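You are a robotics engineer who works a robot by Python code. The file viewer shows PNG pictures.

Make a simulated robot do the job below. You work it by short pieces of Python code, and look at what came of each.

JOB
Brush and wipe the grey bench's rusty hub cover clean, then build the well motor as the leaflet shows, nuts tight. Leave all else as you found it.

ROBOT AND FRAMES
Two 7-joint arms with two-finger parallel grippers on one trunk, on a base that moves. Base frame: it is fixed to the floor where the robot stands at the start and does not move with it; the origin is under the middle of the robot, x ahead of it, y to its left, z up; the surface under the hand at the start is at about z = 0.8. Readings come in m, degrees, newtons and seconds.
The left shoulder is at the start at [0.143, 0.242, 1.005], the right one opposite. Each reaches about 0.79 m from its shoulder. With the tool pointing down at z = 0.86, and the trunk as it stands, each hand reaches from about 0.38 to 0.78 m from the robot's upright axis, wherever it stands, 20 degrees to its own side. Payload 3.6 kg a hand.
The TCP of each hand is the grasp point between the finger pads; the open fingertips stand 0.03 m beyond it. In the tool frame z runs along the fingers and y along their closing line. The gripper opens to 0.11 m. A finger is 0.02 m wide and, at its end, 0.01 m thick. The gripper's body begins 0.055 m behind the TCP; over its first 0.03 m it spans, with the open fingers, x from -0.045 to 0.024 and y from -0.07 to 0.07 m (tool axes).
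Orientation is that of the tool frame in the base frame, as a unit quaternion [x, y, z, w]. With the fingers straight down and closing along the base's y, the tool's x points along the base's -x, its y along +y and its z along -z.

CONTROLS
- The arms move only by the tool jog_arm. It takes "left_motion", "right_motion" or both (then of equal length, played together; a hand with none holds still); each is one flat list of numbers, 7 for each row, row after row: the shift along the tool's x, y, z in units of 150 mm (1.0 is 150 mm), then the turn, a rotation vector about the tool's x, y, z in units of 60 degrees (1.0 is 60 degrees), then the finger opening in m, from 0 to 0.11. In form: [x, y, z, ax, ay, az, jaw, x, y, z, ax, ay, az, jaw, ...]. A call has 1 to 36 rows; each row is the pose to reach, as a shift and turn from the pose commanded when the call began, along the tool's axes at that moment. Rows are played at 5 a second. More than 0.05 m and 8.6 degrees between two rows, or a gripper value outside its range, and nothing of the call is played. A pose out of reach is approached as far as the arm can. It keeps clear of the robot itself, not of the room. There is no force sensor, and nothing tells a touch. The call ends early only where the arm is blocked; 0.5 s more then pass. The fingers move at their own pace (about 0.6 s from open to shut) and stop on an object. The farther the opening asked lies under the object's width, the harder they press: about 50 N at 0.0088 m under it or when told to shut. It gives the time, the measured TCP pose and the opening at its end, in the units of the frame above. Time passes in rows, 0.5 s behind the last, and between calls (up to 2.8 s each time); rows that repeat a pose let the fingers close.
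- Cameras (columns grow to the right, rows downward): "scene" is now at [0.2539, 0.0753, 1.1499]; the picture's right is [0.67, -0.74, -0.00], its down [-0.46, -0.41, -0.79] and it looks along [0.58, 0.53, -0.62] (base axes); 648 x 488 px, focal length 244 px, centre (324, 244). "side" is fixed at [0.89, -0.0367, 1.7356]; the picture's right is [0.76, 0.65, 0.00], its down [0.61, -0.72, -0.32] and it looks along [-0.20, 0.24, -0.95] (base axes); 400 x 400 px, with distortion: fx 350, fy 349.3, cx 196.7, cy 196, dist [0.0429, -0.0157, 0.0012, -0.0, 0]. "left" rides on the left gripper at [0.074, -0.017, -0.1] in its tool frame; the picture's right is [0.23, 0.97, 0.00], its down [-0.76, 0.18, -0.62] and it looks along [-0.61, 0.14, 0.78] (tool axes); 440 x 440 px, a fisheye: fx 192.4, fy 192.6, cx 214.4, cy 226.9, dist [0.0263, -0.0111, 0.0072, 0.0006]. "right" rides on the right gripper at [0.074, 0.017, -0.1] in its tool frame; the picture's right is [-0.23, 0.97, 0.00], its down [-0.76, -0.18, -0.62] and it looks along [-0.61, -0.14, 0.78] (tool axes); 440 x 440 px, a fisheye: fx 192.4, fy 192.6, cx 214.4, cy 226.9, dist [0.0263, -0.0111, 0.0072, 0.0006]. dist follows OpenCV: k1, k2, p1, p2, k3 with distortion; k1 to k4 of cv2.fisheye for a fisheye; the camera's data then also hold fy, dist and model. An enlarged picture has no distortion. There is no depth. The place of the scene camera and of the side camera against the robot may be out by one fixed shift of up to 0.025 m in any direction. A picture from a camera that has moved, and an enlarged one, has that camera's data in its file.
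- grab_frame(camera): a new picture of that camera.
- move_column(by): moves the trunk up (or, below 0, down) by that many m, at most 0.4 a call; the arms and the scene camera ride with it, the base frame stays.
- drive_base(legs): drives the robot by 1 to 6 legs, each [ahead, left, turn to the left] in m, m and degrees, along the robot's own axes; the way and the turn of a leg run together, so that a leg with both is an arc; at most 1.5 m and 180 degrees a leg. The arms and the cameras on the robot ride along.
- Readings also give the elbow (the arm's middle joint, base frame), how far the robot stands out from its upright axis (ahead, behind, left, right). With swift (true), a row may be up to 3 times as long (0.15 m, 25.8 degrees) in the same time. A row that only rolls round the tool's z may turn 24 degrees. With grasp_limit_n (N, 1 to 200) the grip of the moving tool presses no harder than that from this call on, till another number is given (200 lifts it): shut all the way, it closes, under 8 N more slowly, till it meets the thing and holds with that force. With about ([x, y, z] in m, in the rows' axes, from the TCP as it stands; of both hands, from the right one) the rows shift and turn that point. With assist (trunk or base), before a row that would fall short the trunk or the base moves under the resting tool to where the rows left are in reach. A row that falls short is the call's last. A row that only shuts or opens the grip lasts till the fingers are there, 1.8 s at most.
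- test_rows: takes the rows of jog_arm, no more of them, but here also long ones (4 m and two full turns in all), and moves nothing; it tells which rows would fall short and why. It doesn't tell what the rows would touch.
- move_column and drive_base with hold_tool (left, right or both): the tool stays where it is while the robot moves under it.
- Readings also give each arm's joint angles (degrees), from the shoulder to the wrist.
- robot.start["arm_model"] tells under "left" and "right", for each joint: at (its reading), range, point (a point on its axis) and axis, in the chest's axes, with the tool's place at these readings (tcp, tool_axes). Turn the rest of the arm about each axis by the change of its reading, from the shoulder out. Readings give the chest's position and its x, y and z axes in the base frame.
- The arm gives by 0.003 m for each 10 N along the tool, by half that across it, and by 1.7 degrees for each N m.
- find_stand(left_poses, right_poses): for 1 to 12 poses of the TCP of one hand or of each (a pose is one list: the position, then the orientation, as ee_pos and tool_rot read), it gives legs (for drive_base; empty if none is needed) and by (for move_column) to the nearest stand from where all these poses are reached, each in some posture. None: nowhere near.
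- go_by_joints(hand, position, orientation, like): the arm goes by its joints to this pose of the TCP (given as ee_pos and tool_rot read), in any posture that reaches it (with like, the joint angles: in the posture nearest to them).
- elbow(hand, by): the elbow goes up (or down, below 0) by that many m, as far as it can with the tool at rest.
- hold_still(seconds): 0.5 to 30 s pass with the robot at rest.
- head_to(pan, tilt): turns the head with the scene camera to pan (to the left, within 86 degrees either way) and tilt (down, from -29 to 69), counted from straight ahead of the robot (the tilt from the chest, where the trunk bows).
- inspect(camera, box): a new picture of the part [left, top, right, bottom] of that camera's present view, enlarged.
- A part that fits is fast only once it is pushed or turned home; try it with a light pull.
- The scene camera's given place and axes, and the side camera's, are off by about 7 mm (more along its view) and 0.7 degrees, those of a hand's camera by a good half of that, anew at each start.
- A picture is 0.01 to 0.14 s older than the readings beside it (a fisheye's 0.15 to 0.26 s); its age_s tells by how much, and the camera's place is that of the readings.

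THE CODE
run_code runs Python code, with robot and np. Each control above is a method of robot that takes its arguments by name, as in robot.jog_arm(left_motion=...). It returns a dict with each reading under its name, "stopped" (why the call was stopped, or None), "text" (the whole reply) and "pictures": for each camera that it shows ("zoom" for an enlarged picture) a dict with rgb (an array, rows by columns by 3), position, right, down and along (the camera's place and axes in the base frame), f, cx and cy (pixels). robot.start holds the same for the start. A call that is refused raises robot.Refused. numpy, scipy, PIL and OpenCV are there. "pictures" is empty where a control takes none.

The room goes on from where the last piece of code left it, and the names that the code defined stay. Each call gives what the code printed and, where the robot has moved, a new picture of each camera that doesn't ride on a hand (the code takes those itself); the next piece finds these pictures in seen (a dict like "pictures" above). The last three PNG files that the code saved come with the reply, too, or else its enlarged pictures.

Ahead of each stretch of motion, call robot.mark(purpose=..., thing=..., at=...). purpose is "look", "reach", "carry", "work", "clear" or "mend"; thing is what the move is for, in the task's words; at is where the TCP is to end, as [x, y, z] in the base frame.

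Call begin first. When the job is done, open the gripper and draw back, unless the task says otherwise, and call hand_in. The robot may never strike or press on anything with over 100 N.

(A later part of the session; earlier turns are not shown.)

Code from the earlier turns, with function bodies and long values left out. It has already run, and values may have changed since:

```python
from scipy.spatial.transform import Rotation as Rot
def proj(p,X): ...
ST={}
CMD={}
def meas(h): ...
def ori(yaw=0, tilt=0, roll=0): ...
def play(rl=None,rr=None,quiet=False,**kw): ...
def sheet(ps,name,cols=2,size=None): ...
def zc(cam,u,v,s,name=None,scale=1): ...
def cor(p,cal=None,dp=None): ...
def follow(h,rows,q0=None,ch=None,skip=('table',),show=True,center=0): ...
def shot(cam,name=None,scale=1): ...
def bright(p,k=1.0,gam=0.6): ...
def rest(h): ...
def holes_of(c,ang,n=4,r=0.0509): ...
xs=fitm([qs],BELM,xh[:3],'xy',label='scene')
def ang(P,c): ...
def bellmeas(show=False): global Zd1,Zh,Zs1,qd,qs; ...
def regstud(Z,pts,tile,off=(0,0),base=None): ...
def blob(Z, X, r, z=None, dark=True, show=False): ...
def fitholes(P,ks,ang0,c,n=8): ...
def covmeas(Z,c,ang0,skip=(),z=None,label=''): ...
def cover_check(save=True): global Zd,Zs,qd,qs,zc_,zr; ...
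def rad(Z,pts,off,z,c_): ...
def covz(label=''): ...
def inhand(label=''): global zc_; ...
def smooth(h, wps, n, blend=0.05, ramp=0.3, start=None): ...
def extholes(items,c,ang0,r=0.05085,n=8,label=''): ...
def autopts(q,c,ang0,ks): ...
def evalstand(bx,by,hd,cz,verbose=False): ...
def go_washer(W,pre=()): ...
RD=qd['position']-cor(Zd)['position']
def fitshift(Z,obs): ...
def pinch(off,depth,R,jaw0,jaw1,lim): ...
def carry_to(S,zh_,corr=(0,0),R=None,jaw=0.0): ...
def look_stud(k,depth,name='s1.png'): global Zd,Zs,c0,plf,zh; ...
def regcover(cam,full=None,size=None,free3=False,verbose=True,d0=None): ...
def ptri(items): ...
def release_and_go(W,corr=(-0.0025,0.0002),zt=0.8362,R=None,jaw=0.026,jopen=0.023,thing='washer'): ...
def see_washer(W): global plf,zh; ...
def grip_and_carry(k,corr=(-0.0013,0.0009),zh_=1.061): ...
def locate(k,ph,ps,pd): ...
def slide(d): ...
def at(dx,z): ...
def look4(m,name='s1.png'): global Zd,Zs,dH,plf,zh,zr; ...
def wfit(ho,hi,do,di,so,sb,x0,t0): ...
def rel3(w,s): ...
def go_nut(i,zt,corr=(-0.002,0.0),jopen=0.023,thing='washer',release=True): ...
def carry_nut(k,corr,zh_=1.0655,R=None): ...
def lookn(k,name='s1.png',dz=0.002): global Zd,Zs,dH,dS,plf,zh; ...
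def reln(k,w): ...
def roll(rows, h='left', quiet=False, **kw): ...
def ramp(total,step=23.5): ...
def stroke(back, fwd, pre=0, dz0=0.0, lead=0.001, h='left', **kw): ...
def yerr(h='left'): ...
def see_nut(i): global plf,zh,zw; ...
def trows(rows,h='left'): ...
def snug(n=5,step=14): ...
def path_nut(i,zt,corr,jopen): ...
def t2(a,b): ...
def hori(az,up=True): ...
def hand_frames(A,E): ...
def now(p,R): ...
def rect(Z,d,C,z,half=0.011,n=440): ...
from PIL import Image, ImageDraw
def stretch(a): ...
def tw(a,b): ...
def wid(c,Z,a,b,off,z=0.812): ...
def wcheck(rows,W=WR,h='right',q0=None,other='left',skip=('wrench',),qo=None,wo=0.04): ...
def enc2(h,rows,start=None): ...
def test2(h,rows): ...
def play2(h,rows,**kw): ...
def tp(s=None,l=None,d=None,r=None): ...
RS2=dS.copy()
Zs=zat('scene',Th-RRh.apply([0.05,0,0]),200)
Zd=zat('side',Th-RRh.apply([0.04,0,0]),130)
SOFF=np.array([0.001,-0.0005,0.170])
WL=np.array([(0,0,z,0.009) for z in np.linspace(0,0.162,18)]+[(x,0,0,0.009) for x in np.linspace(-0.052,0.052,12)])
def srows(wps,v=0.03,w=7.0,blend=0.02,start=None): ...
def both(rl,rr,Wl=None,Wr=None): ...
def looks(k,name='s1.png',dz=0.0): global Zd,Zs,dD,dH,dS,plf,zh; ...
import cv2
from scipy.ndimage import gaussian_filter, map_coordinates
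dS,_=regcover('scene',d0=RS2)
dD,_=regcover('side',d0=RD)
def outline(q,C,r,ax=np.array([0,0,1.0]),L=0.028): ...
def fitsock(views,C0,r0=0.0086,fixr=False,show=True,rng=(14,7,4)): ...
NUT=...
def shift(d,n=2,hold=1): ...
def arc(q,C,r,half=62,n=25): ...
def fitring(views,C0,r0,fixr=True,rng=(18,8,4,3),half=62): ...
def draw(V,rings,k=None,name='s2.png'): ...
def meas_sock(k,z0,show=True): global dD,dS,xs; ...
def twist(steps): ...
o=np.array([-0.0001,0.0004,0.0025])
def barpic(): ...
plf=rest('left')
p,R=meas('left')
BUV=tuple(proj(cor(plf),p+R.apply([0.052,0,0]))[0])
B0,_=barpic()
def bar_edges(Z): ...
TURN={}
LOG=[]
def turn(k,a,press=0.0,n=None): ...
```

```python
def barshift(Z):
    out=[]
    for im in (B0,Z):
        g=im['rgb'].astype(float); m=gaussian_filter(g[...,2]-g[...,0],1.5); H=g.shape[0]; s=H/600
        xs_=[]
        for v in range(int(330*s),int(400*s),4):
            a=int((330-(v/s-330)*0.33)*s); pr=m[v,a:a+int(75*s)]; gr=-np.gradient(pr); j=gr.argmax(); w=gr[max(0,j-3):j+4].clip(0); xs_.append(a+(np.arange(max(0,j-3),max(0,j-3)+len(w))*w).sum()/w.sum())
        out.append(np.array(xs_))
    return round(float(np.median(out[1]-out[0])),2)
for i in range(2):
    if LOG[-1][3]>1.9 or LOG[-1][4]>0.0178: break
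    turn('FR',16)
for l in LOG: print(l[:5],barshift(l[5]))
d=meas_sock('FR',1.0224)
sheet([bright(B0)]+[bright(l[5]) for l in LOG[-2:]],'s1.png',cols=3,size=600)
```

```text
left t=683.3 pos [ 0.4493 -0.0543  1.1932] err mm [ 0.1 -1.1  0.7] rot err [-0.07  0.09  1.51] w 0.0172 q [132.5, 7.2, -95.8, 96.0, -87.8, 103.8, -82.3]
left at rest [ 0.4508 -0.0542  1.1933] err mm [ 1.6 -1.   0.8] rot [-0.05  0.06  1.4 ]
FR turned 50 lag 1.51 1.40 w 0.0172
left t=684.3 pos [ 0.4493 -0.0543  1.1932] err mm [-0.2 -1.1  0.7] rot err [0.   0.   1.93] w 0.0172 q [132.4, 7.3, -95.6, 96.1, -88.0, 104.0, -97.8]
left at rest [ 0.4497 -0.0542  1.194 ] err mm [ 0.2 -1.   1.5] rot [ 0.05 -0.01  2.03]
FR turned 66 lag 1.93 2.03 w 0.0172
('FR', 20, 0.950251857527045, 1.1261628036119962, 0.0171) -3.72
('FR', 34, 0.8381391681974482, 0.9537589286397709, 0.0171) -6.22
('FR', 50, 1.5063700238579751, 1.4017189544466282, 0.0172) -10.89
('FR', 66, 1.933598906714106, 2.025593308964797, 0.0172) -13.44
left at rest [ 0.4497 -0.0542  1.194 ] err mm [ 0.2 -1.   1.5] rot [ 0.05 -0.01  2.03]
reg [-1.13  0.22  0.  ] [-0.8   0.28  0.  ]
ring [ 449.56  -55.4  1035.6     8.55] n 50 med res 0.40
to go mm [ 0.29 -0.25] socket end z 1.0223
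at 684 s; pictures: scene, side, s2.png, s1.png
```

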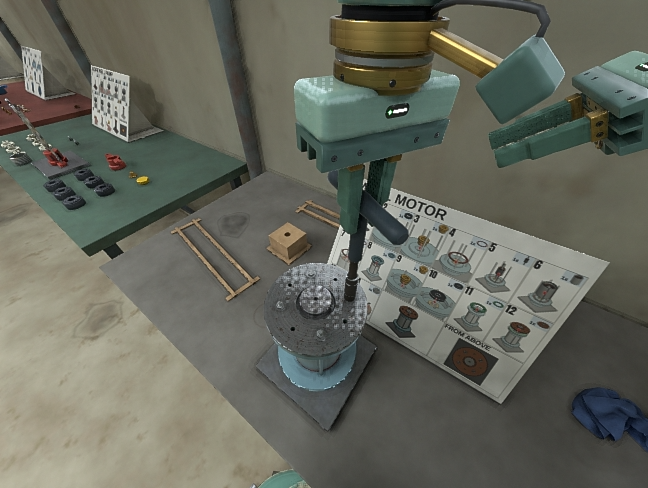

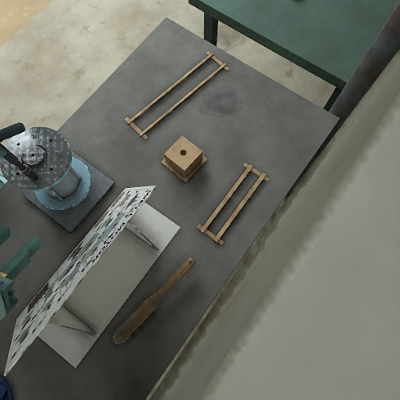

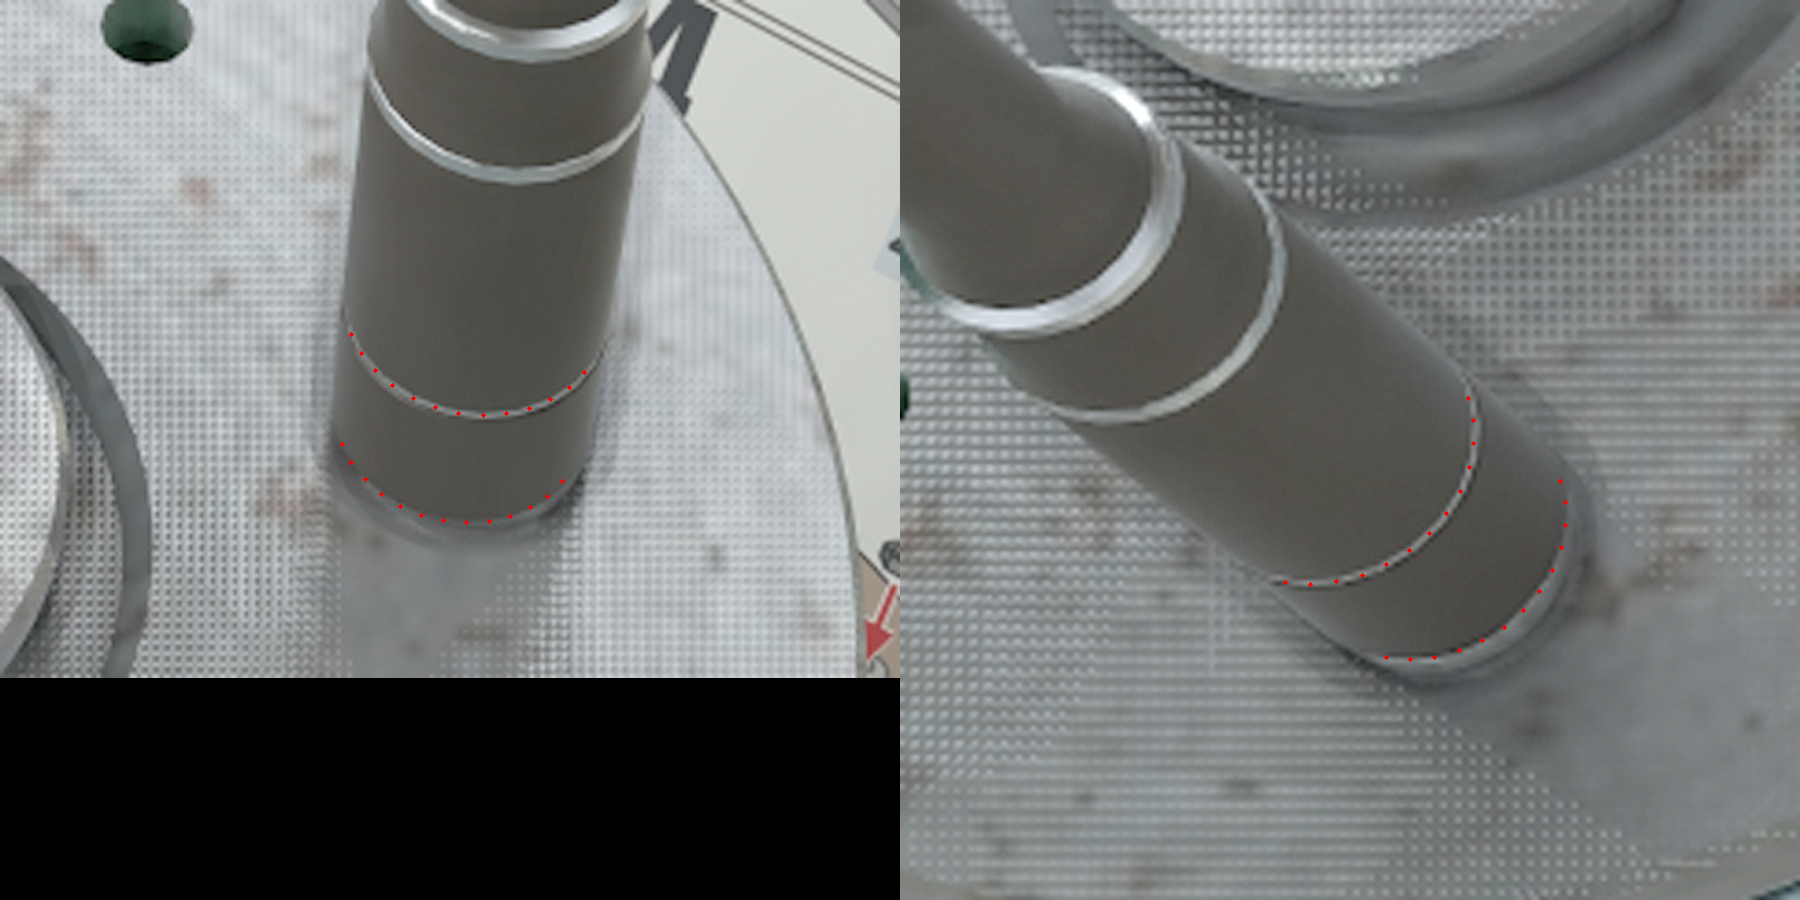

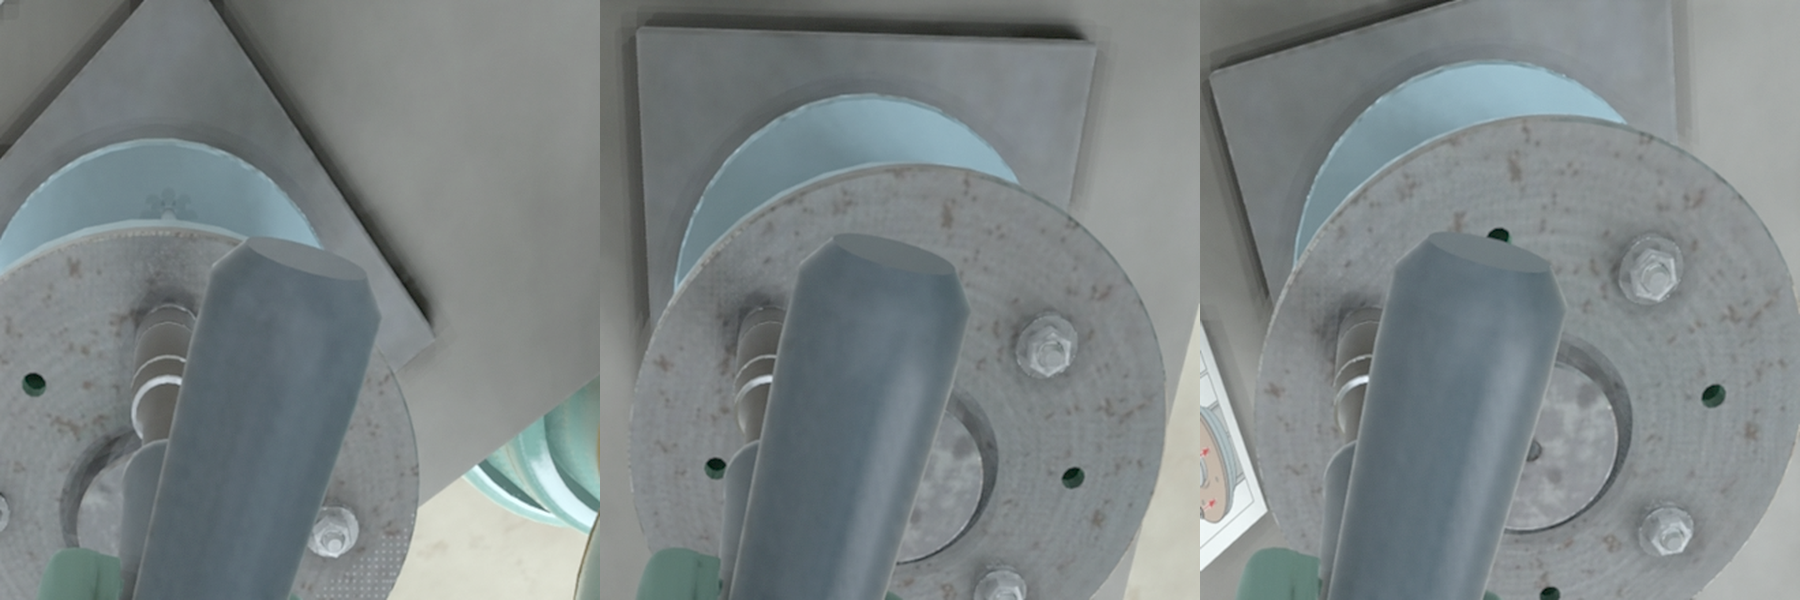

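```python
for i in range(2):
    turn('FR',13); print('  bar',barshift(LOG[-1][5]))
    if LOG[-1][3]>3.0 or LOG[-1][4]>0.0178: break
sheet([bright(B0)]+[bright(l[5]) for l in LOG[-2:]],'s1.png',cols=3,size=600)
```

```text
left t=685.0 pos [ 0.4496 -0.0543  1.1932] err mm [-0.2 -1.1  0.7] rot err [ 0.05 -0.1   2.05] w 0.0179 q [132.3, 7.3, -95.5, 96.0, -88.2, 104.1, -110.6]
left at rest [ 0.4498 -0.0543  1.1941] err mm [ 0.1 -1.1  1.6] rot [-0.04  0.01  2.26]
FR turned 79 lag 2.05 2.26 w 0.0179
  bar -17.09
at 685 s; pictures: scene, side, s1.png
```

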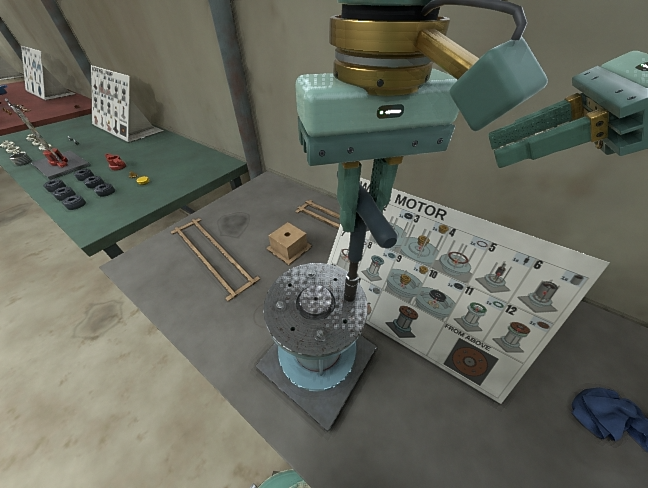

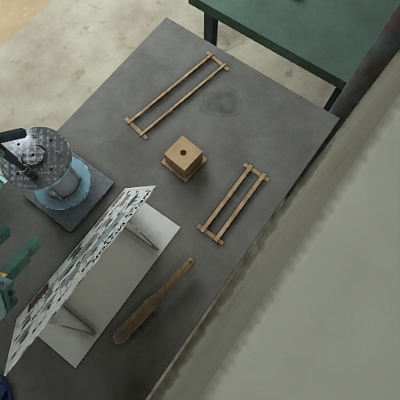

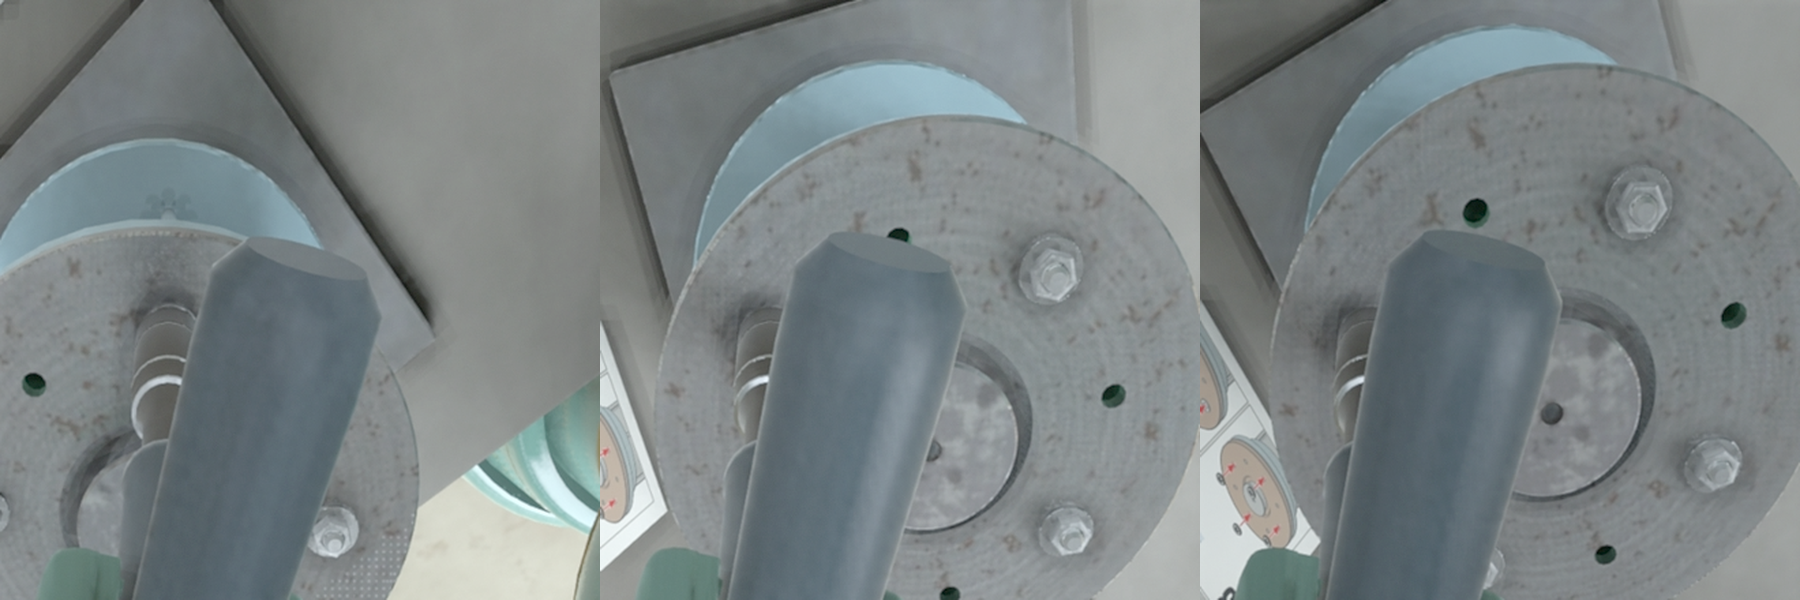

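```python
def barang(f=None):
    # angle of the T-bar in the left tool frame (positive: it lags the hand), from its end face in the hand picture
    f=f or shot('left'); Z=zc('left',BUV[0]-18,BUV[1]+10,130); q=cor(Z); p,R=meas('left')
    g=np.linspace(-0.045,0.045,450); xs_=np.linspace(0.066,0.02,230); X,Y=np.meshgrid(xs_,g,indexing='ij')
    P=p+R.apply(np.c_[X.ravel(),Y.ravel(),np.zeros(X.size)]); uv=proj(q,P).astype(np.float32).reshape(230,450,2)
    return cv2.remap(Z['rgb'],uv[...,0],uv[...,1],cv2.INTER_LINEAR)
BI=[barang()]
for i in range(2):
    turn('FR',14); BI.append(barang())
    if LOG[-1][3]>3.4 or LOG[-1][4]>0.027: break
Image.fromarray(np.hstack([stretch(b) for b in BI])).save('s1.png'); d=meas_sock('FR',1.0224)
```

```text
left t=685.7 pos [ 0.4497 -0.0539  1.1931] err mm [-0.3 -0.6  0.6] rot err [-0.11 -0.04  2.17] w 0.0186 q [132.1, 7.4, -95.4, 96.0, -88.3, 104.3, -124.6]
left at rest [ 0.4525 -0.0531  1.1948] err mm [2.5 0.2 2.3] rot [-0.03 -0.    2.23]
FR turned 93 lag 2.17 2.23 w 0.0186
left t=686.4 pos [ 0.45   -0.0541  1.1931] err mm [-0.2 -0.6  0.6] rot err [ 0.02 -0.11  2.37] w 0.0197 q [132.0, 7.2, -95.3, 95.9, -88.5, 104.4, -138.4]
left at rest [ 0.4523 -0.0552  1.1942] err mm [ 2.  -1.8  1.7] rot [-0.02 -0.09  2.34]
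FR turned 107 lag 2.37 2.34 w 0.0197
left at rest [ 0.4523 -0.0552  1.1942] err mm [ 2.  -1.8  1.7] rot [-0.02 -0.09  2.34]
reg [-1.12  0.22  0.  ] [-0.7   0.28  0.  ]
ring [ 449.59  -55.43 1035.45    8.55] n 50 med res 0.42
to go mm [ 0.26 -0.22] socket end z 1.0222
at 686 s; pictures: scene, side, s1.png, s2.png
```

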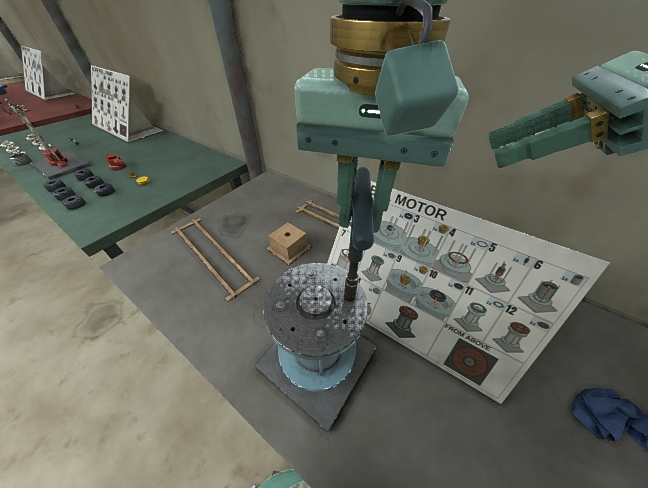

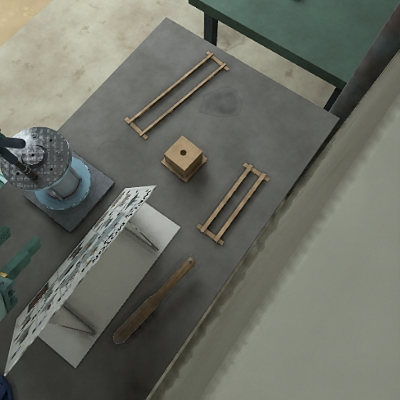

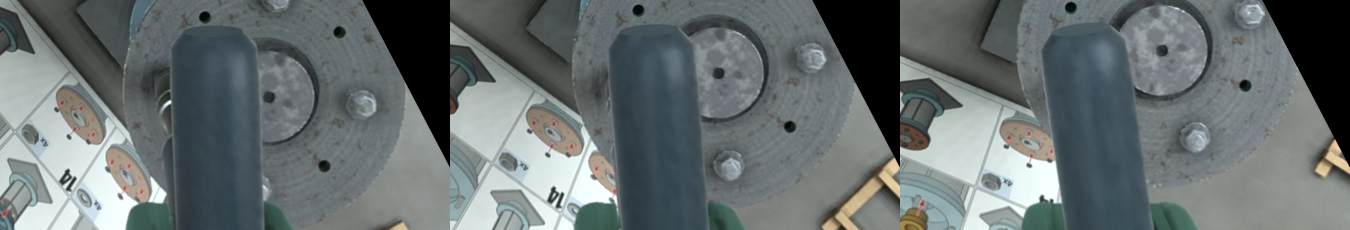

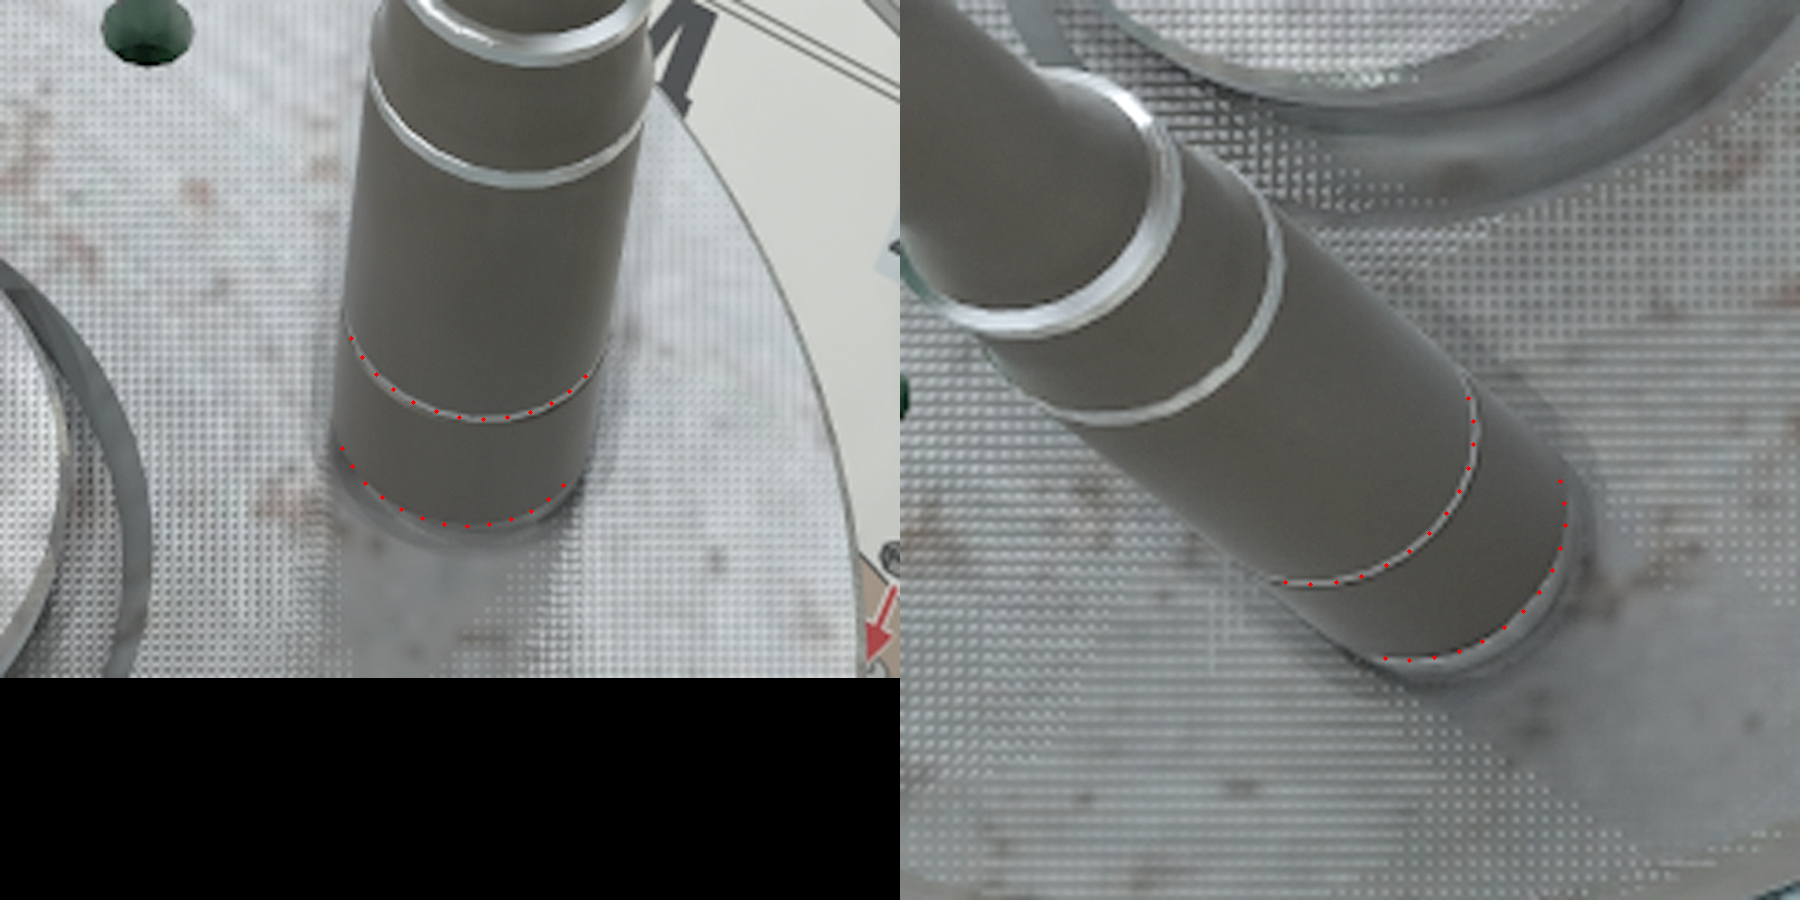

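```python
BI=[]
for i in range(2):
    turn('FR',13); BI.append(barang())
    if LOG[-1][3]>4.0 or LOG[-1][4]>0.03: break
Image.fromarray(np.hstack([stretch(b) for b in BI])).save('s1.png'); print(ST["left joints allow a turn about the tool's z of"])
```

```text
left t=687.1 pos [ 0.45   -0.0531  1.1938] err mm [-0.4  0.5  1.3] rot err [-0.12  0.11  2.36] w 0.0216 q [131.9, 7.2, -95.3, 95.7, -88.6, 104.6, -151.7]
left at rest [ 0.4528 -0.0531  1.1949] err mm [2.4 0.6 2.4] rot [-0.06  0.01  2.52]
FR turned 120 lag 2.36 2.52 w 0.0216
left t=687.9 pos [ 0.4501 -0.0535  1.1938] err mm [-0.4  0.4  1.3] rot err [0.01 0.23 2.97] w 0.023 q [131.9, 7.1, -95.2, 95.6, -88.7, 104.8, -164.0]
left at rest [ 0.4514 -0.0546  1.1949] err mm [ 0.9 -0.7  2.4] rot [-0.04  0.15  3.05]
FR turned 133 lag 2.97 3.05 w 0.023
[0.0, -340.0]
at 688 s; pictures: scene, side, s1.png
```

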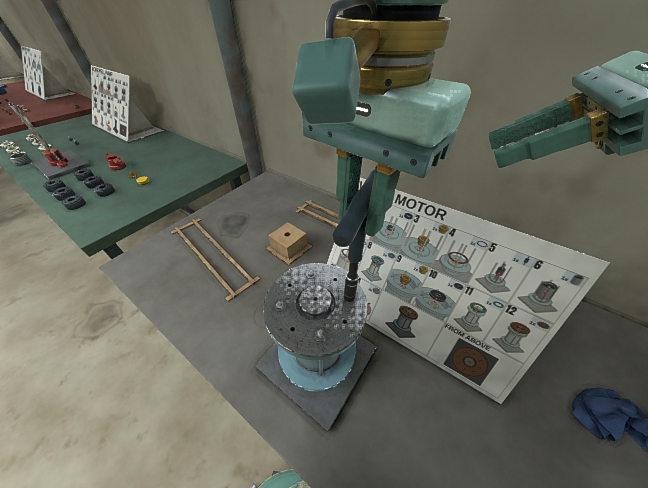

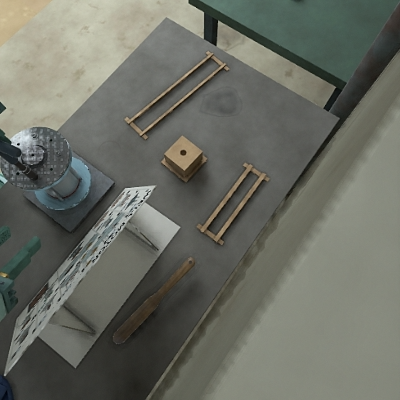

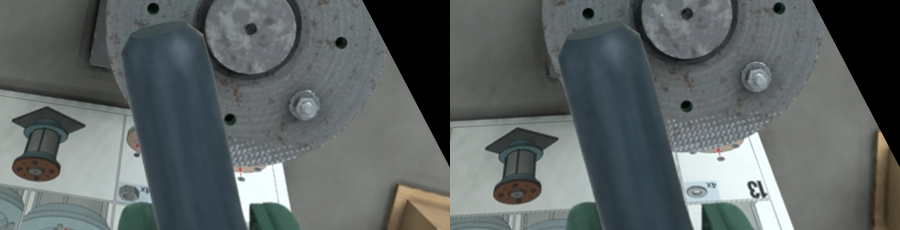

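```python
robot.mark(purpose='clear',thing='nut',at=[float(v) for v in CMD['left'][0]+[0,0,0.013]])
r=twist([((0,0,0),-7),((0,0,0),-14),((0,0,0.001),-21),((0,0,0.002),-25),((0,0,0.006),-25),((0,0,0.0135),-25),((0,0,0.0135),-25)])
print(yerr()); d=meas_sock('FR',1.035)
Image.fromarray(stretch(barang())).save('s1.png')
```

```text
left t=689.4 pos [ 0.4521 -0.0543  1.2066] err mm [ 1.8 -0.8  0.6] rot err [-0.09 -0.13 -0.13] w 0.0174 q [133.3, 7.1, -94.8, 94.3, -88.1, 106.2, -143.7]
-0.1339504454356847
left at rest [ 0.4516 -0.0539  1.2071] err mm [ 1.3 -0.4  1.1] rot [ 0.02 -0.15 -0.05]
reg [-1.16  0.26  0.  ] [-0.73  0.35  0.  ]
ring [ 450.32  -55.17 1048.95    8.55] n 50 med res 0.41
to go mm [-0.47 -0.48] socket end z 1.0356
at 689 s; pictures: scene, side, s2.png, s1.png
```

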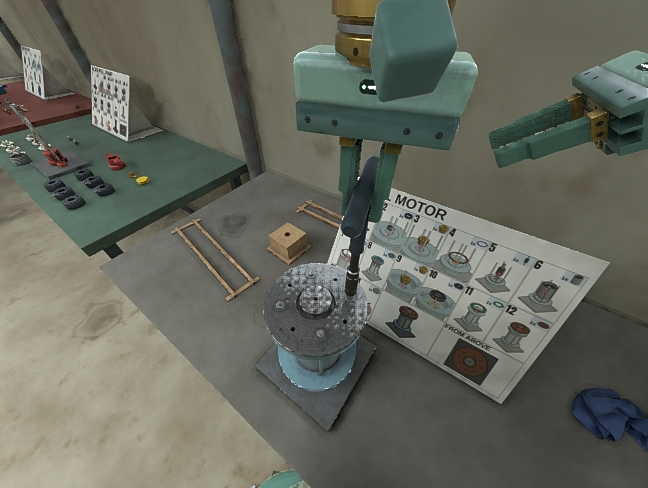

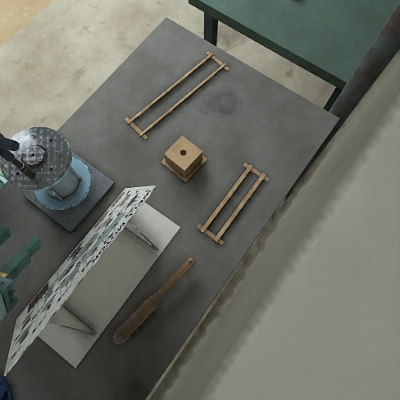

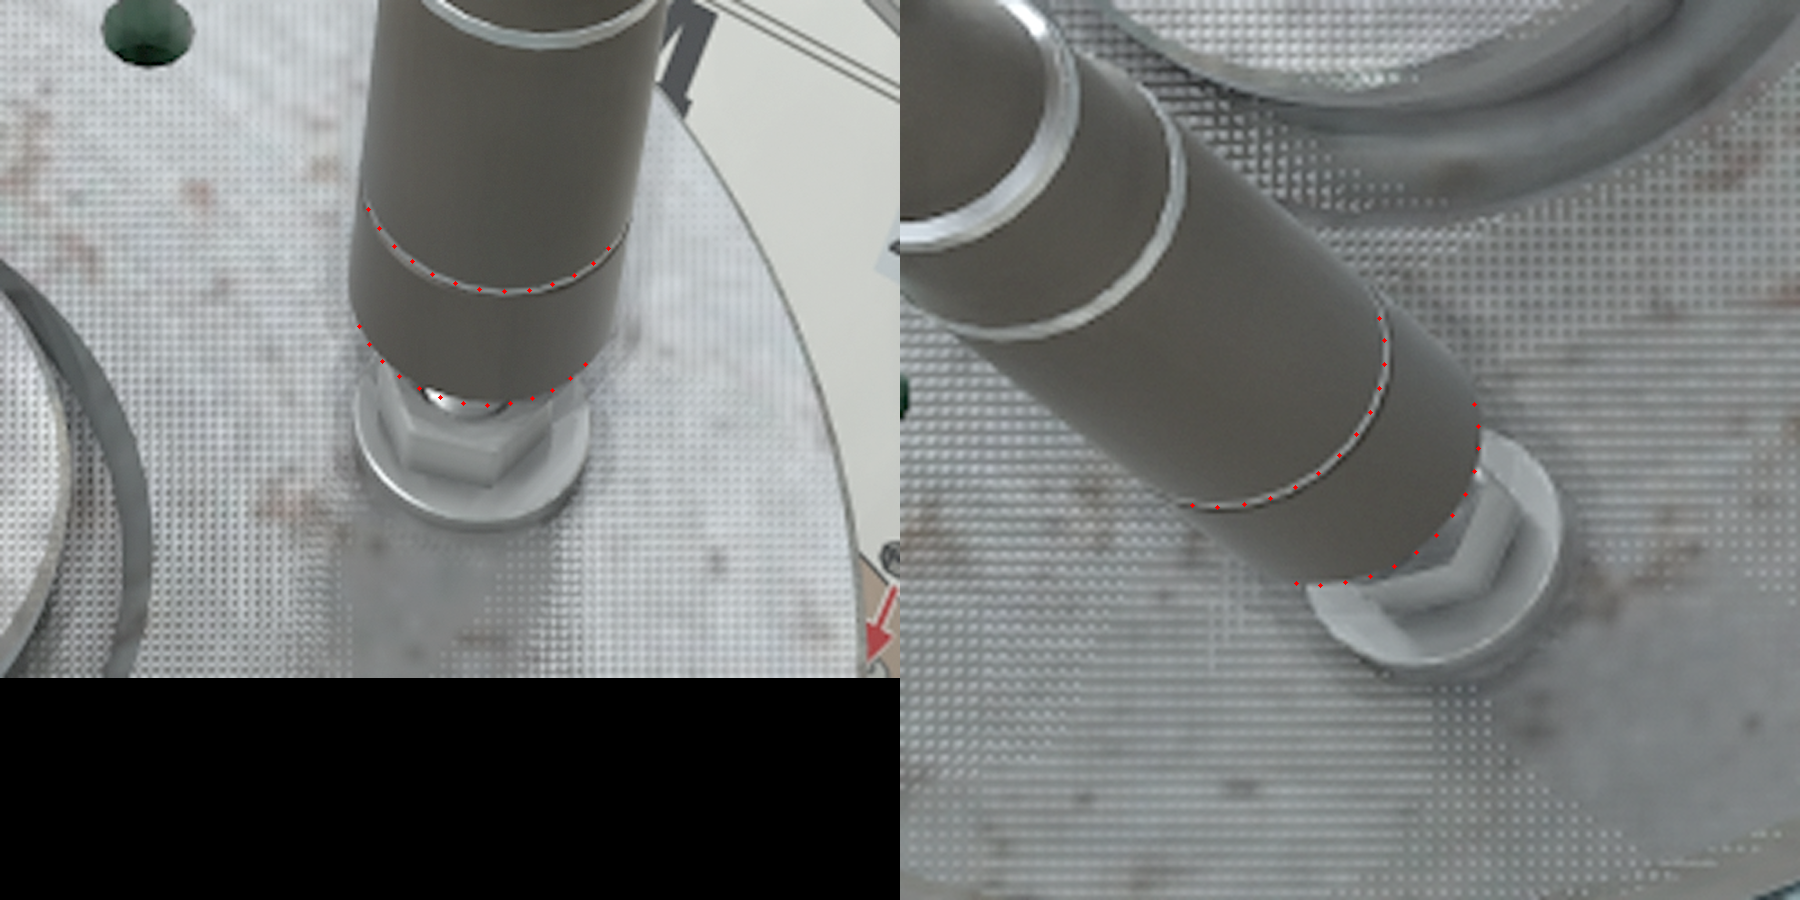

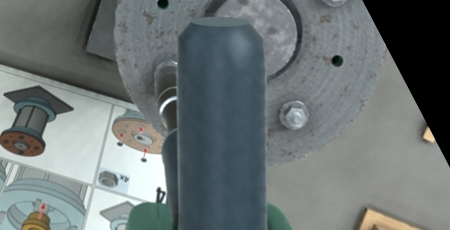

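```python
WY=[21.0]
def go_sock(k,yaw,err,zend=1.0325,step=15.0):
    p,R=CMD['left']; s0=p+R.apply(SOFF); s1=np.r_[NUT[k]-np.array(err),zend]; zt=1.043
    n=max(8,int(np.ceil(abs(yaw-WY[0])/step))+2); t=(np.arange(n)+0.5)/n; sp=np.minimum(1,np.minimum(t,1-t)/0.18+0.1); u=np.cumsum(sp)/sp.sum()
    rows=[]; v=np.clip((u-0.12)/0.76,0,1); v=v*v*(3-2*v)
    for ui,vi in zip(u,v):
        z=s0[2]+(zt-s0[2])*min(1,ui/0.15) if ui<0.8 else zt+(zend+0.003-zt)*(ui-0.8)/0.2
        R_=ori(WY[0]+(yaw-WY[0])*ui); rows.append((np.r_[s0[:2]+(s1-s0)[:2]*vi,z]-R_.apply(SOFF),R_,0.0))
    R_=ori(yaw); rows+=[(s1-R_.apply(SOFF),R_,0.0)]*2
    mx=max(np.degrees((a[1].inv()*b[1]).magnitude()) for a,b in zip(rows,rows[1:])); print(len(rows),'rows, max turn %.1f'%mx)
    follow('left',rows); both(rows[::3],[CMD['right']+(0.04,)],Wl=WL)
    if not test2('left',rows): return None
    robot.mark(purpose='reach',thing='nut',at=[float(x) for x in rows[-1][0]])
    r=play2('left',rows,**({'swift':True} if mx>8.5 else {})); WY[0]=yaw; return r
print(np.degrees(np.arctan2(*(-CMD['left'][1].apply([1,0,0]))[[1,0]])))
r=go_sock('NL',270.5,(0.0008,-0.0006))
if r is not None: d=meas_sock('NL',1.0325)
```

```text
21.0
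21 rows, max turn 15.4
end q [ 140.   25. -100.  113.  -82.  101.  106.] min margin 30 max err 0.0000 {}
[0.114 0.116 0.124 0.16  0.198 0.203 0.204] [138.  25. -98. 113. -85. 104. 106.] [ 87.  67. -54. 108. -80.  82. -55.]
left every row is in reach
left t=693.7 pos [0.3728 0.012  1.2029] err mm [-1.2 -0.   0.4] rot err [-0.16 -0.16 -0.01] w 0.0174 q [141.3, 24.7, -101.8, 113.4, -80.9, 99.5, 105.9]
left at rest [0.3739 0.0111 1.2038] err mm [-0.  -0.9  1.3] rot [-0.09 -0.17  0.15]
reg [-1.2   0.27  0.  ] [-0.83  0.31  0.  ]
ring [ 374.33   12.38 1045.02    8.55] n 50 med res 0.38
to go mm [-0.08  0.02] socket end z 1.0317
at 694 s; pictures: scene, side, s2.png
```

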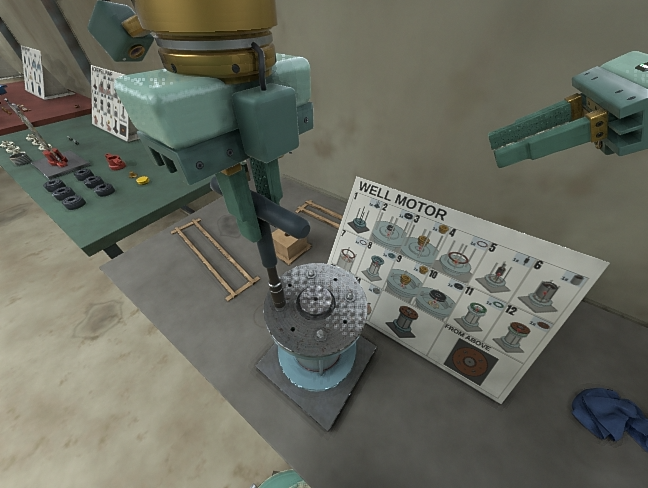

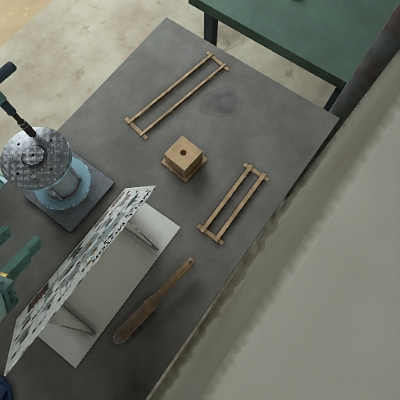

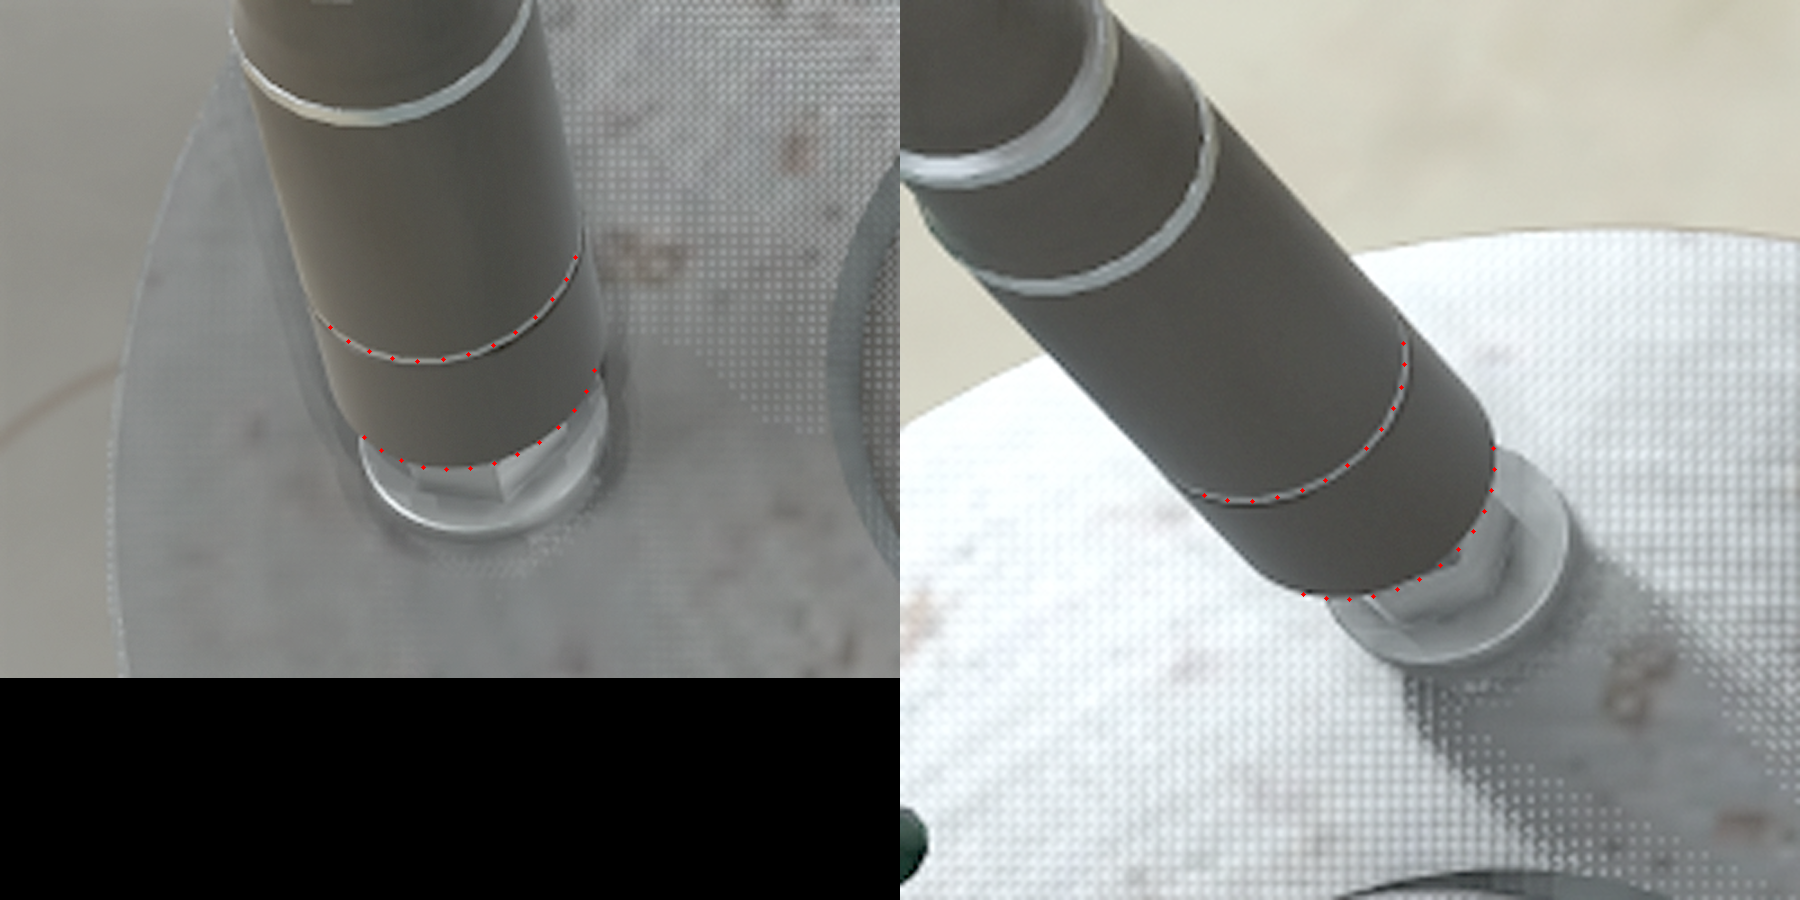

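```python
for k in NUT: NUT[k]=NUT[k]+[-0.00026,0.0002]
def seat(k):
    d=NUT[k]-xs[:2]; z=xs[2]; f=lambda zz:np.r_[d,zz-z]
    robot.mark(purpose='work',thing='nut',at=[float(v) for v in CMD['left'][0]+f(1.022)])
    return twist([(f(max(z-0.002,1.0290)),0),(f(1.0268),-3),(f(1.0250),3),(f(1.0232),0),(f(1.0220),0),(f(1.0220),0)])
r=seat('NL'); d=meas_sock('NL',1.0245)
```

```text
left t=695.0 pos [0.3741 0.0113 1.1937] err mm [ 0.5 -0.9  0.9] rot err [ 0.08 -0.24 -0.18] w 0.0174 q [140.3, 24.9, -102.0, 114.5, -81.7, 98.2, 107.1]
left at rest [0.3748 0.0123 1.1935] err mm [1.2 0.1 0.7] rot [-0.05 -0.22 -0.1 ]
reg [-1.08  0.24  0.  ] [-0.83  0.3   0.  ]
ring [ 374.23   12.78 1035.28    8.55] n 50 med res 0.28
to go mm [-0.24 -0.18] socket end z 1.0220
at 695 s; pictures: scene, side, s2.png
```

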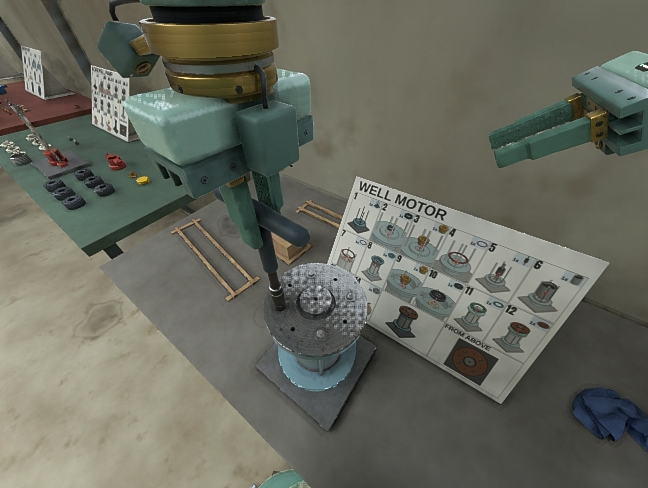

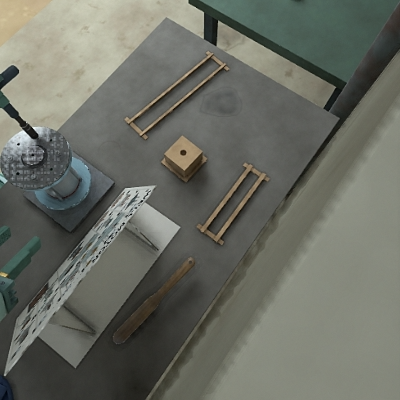

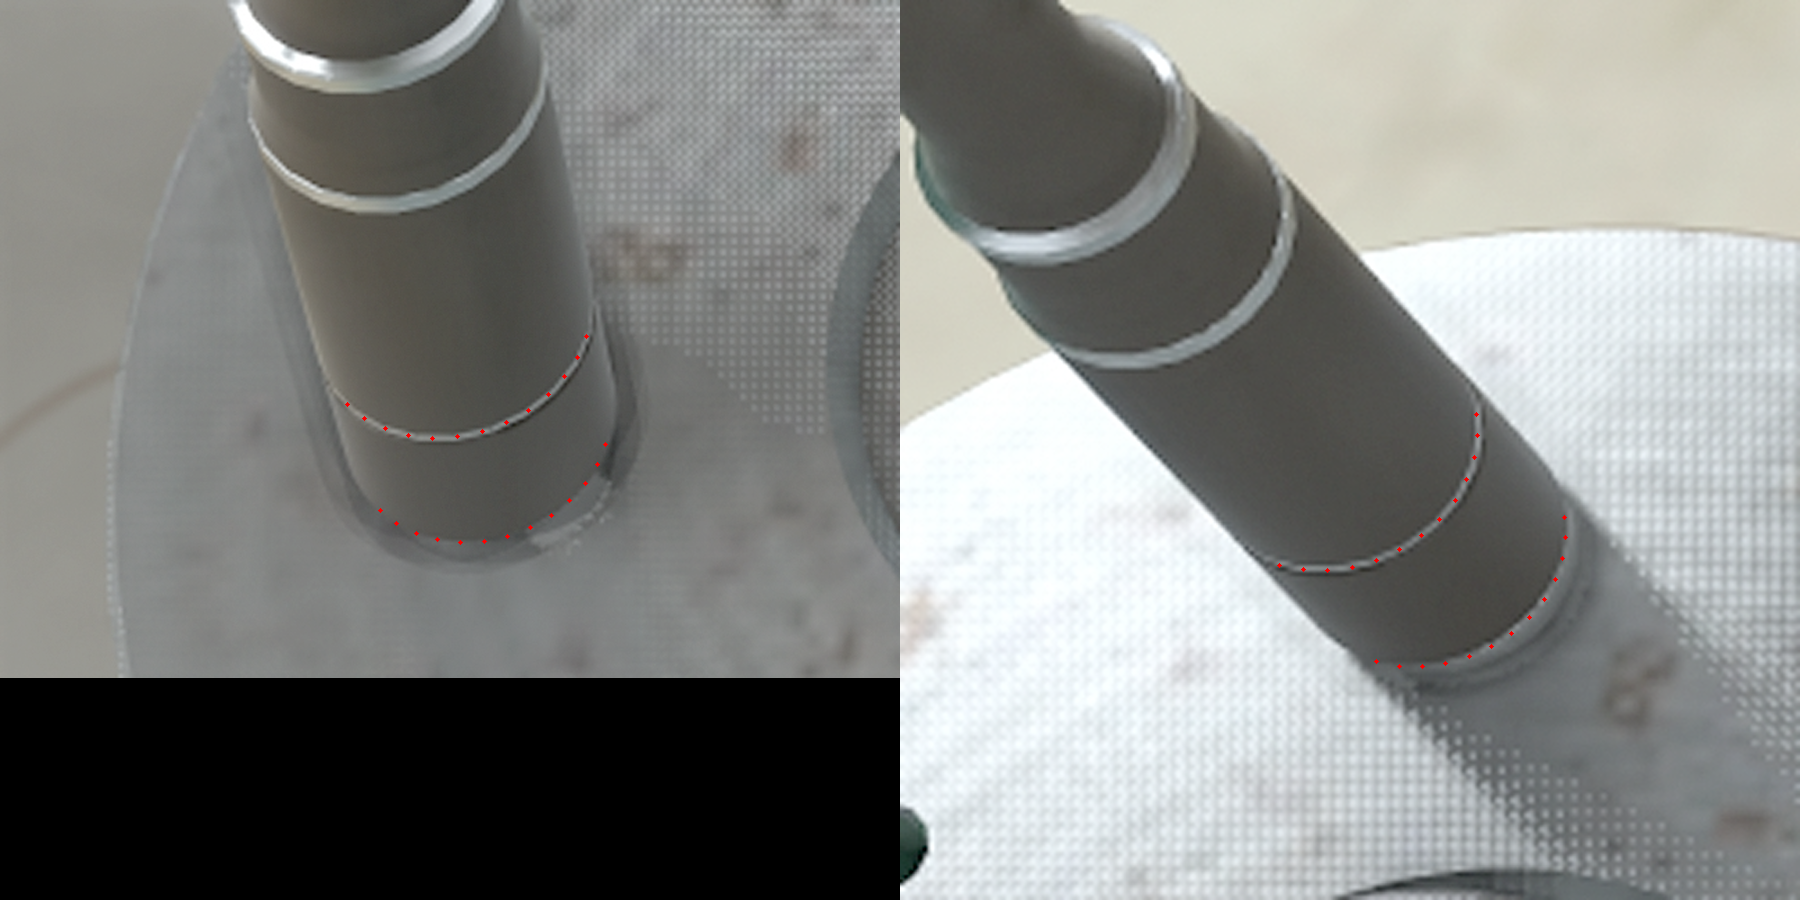

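```python
def barang():
    Z=zc('left',BUV[0]-30,BUV[1]+25,170); q=cor(Z); p,R=meas('left')
    an=np.radians(np.linspace(-55,20,600)); rr_=np.linspace(0.066,0.030,200); A,Rr=np.meshgrid(an,rr_)
    P=p+R.apply(np.c_[(Rr*np.cos(A)).ravel(),(Rr*np.sin(A)).ravel(),np.zeros(A.size)]); uv=proj(q,P).astype(np.float32).reshape(200,600,2)
    im=np.ascontiguousarray(stretch(cv2.remap(Z['rgb'],uv[...,0],uv[...,1],cv2.INTER_LINEAR)))
    for a in range(-50,21,10): u=int((a+55)*8); cv2.line(im,(u,0),(u,14),(255,0,0),1); cv2.putText(im,str(-a),(u+2,12),0,0.4,(255,255,0),1)
    return im
def turn(k,a,press=0.0):
    n=max(2,int(np.ceil(abs(a)/7.8))); r=twist([((0,0,-press),a*(i+1)/n) for i in range(n)]+[((0,0,-press),a)]); TURN[k]=TURN.get(k,0)+a; WY[0]-=a
    y1=yerr(); rest('left'); y2=yerr(); LOG.append((k,TURN[k],y1,y2,ST['left_gripper_width'])); print(k,'turned',TURN[k],'lag %.2f %.2f'%(y1,y2),'w',ST['left_gripper_width']); return r
BI=[barang()]
robot.mark(purpose='work',thing='nut',at=[float(v) for v in CMD['left'][0]])
r=turn('NL',130,press=0.0005); BI.append(barang())
if not r['stopped'] and LOG[-1][3]<3.6 and LOG[-1][4]<0.028: turn('NL',24); BI.append(barang())
d=meas_sock('NL',1.0222,show=False); Image.fromarray(np.hstack(BI)).save('s1.png')
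```

```text
left t=698.8 pos [0.3724 0.0129 1.1921] err mm [ 0.4 -0.6 -0.2] rot err [-0.07  0.15  3.03] w 0.0237 q [136.4, 25.8, -97.9, 114.5, -86.0, 102.6, -19.8]
left at rest [0.3735 0.0138 1.1939] err mm [1.4 0.3 1.7] rot [-0.09  0.08  3.  ]
NL turned 130 lag 3.03 3.00 w 0.0237
left t=699.9 pos [0.3722 0.0129 1.192 ] err mm [-0.  -1.  -0.3] rot err [-0.23  0.28  5.76] w 0.0369 q [136.8, 25.7, -98.2, 114.3, -85.4, 102.5, -41.2]
left at rest [0.3736 0.0134 1.1935] err mm [ 1.4 -0.4  1.3] rot [-0.11  0.28  5.91]
NL turned 154 lag 5.76 5.91 w 0.0369
left at rest [0.3736 0.0134 1.1935] err mm [ 1.4 -0.4  1.3] rot [-0.11  0.28  5.91]
reg [-1.07  0.18  0.  ] [-0.87  0.3   0.  ]
ring [ 374.14   12.51 1035.43    8.55] n 50 med res 0.22
to go mm [-0.15  0.09] socket end z 1.0221
at 700 s; pictures: scene, side, s1.png
```

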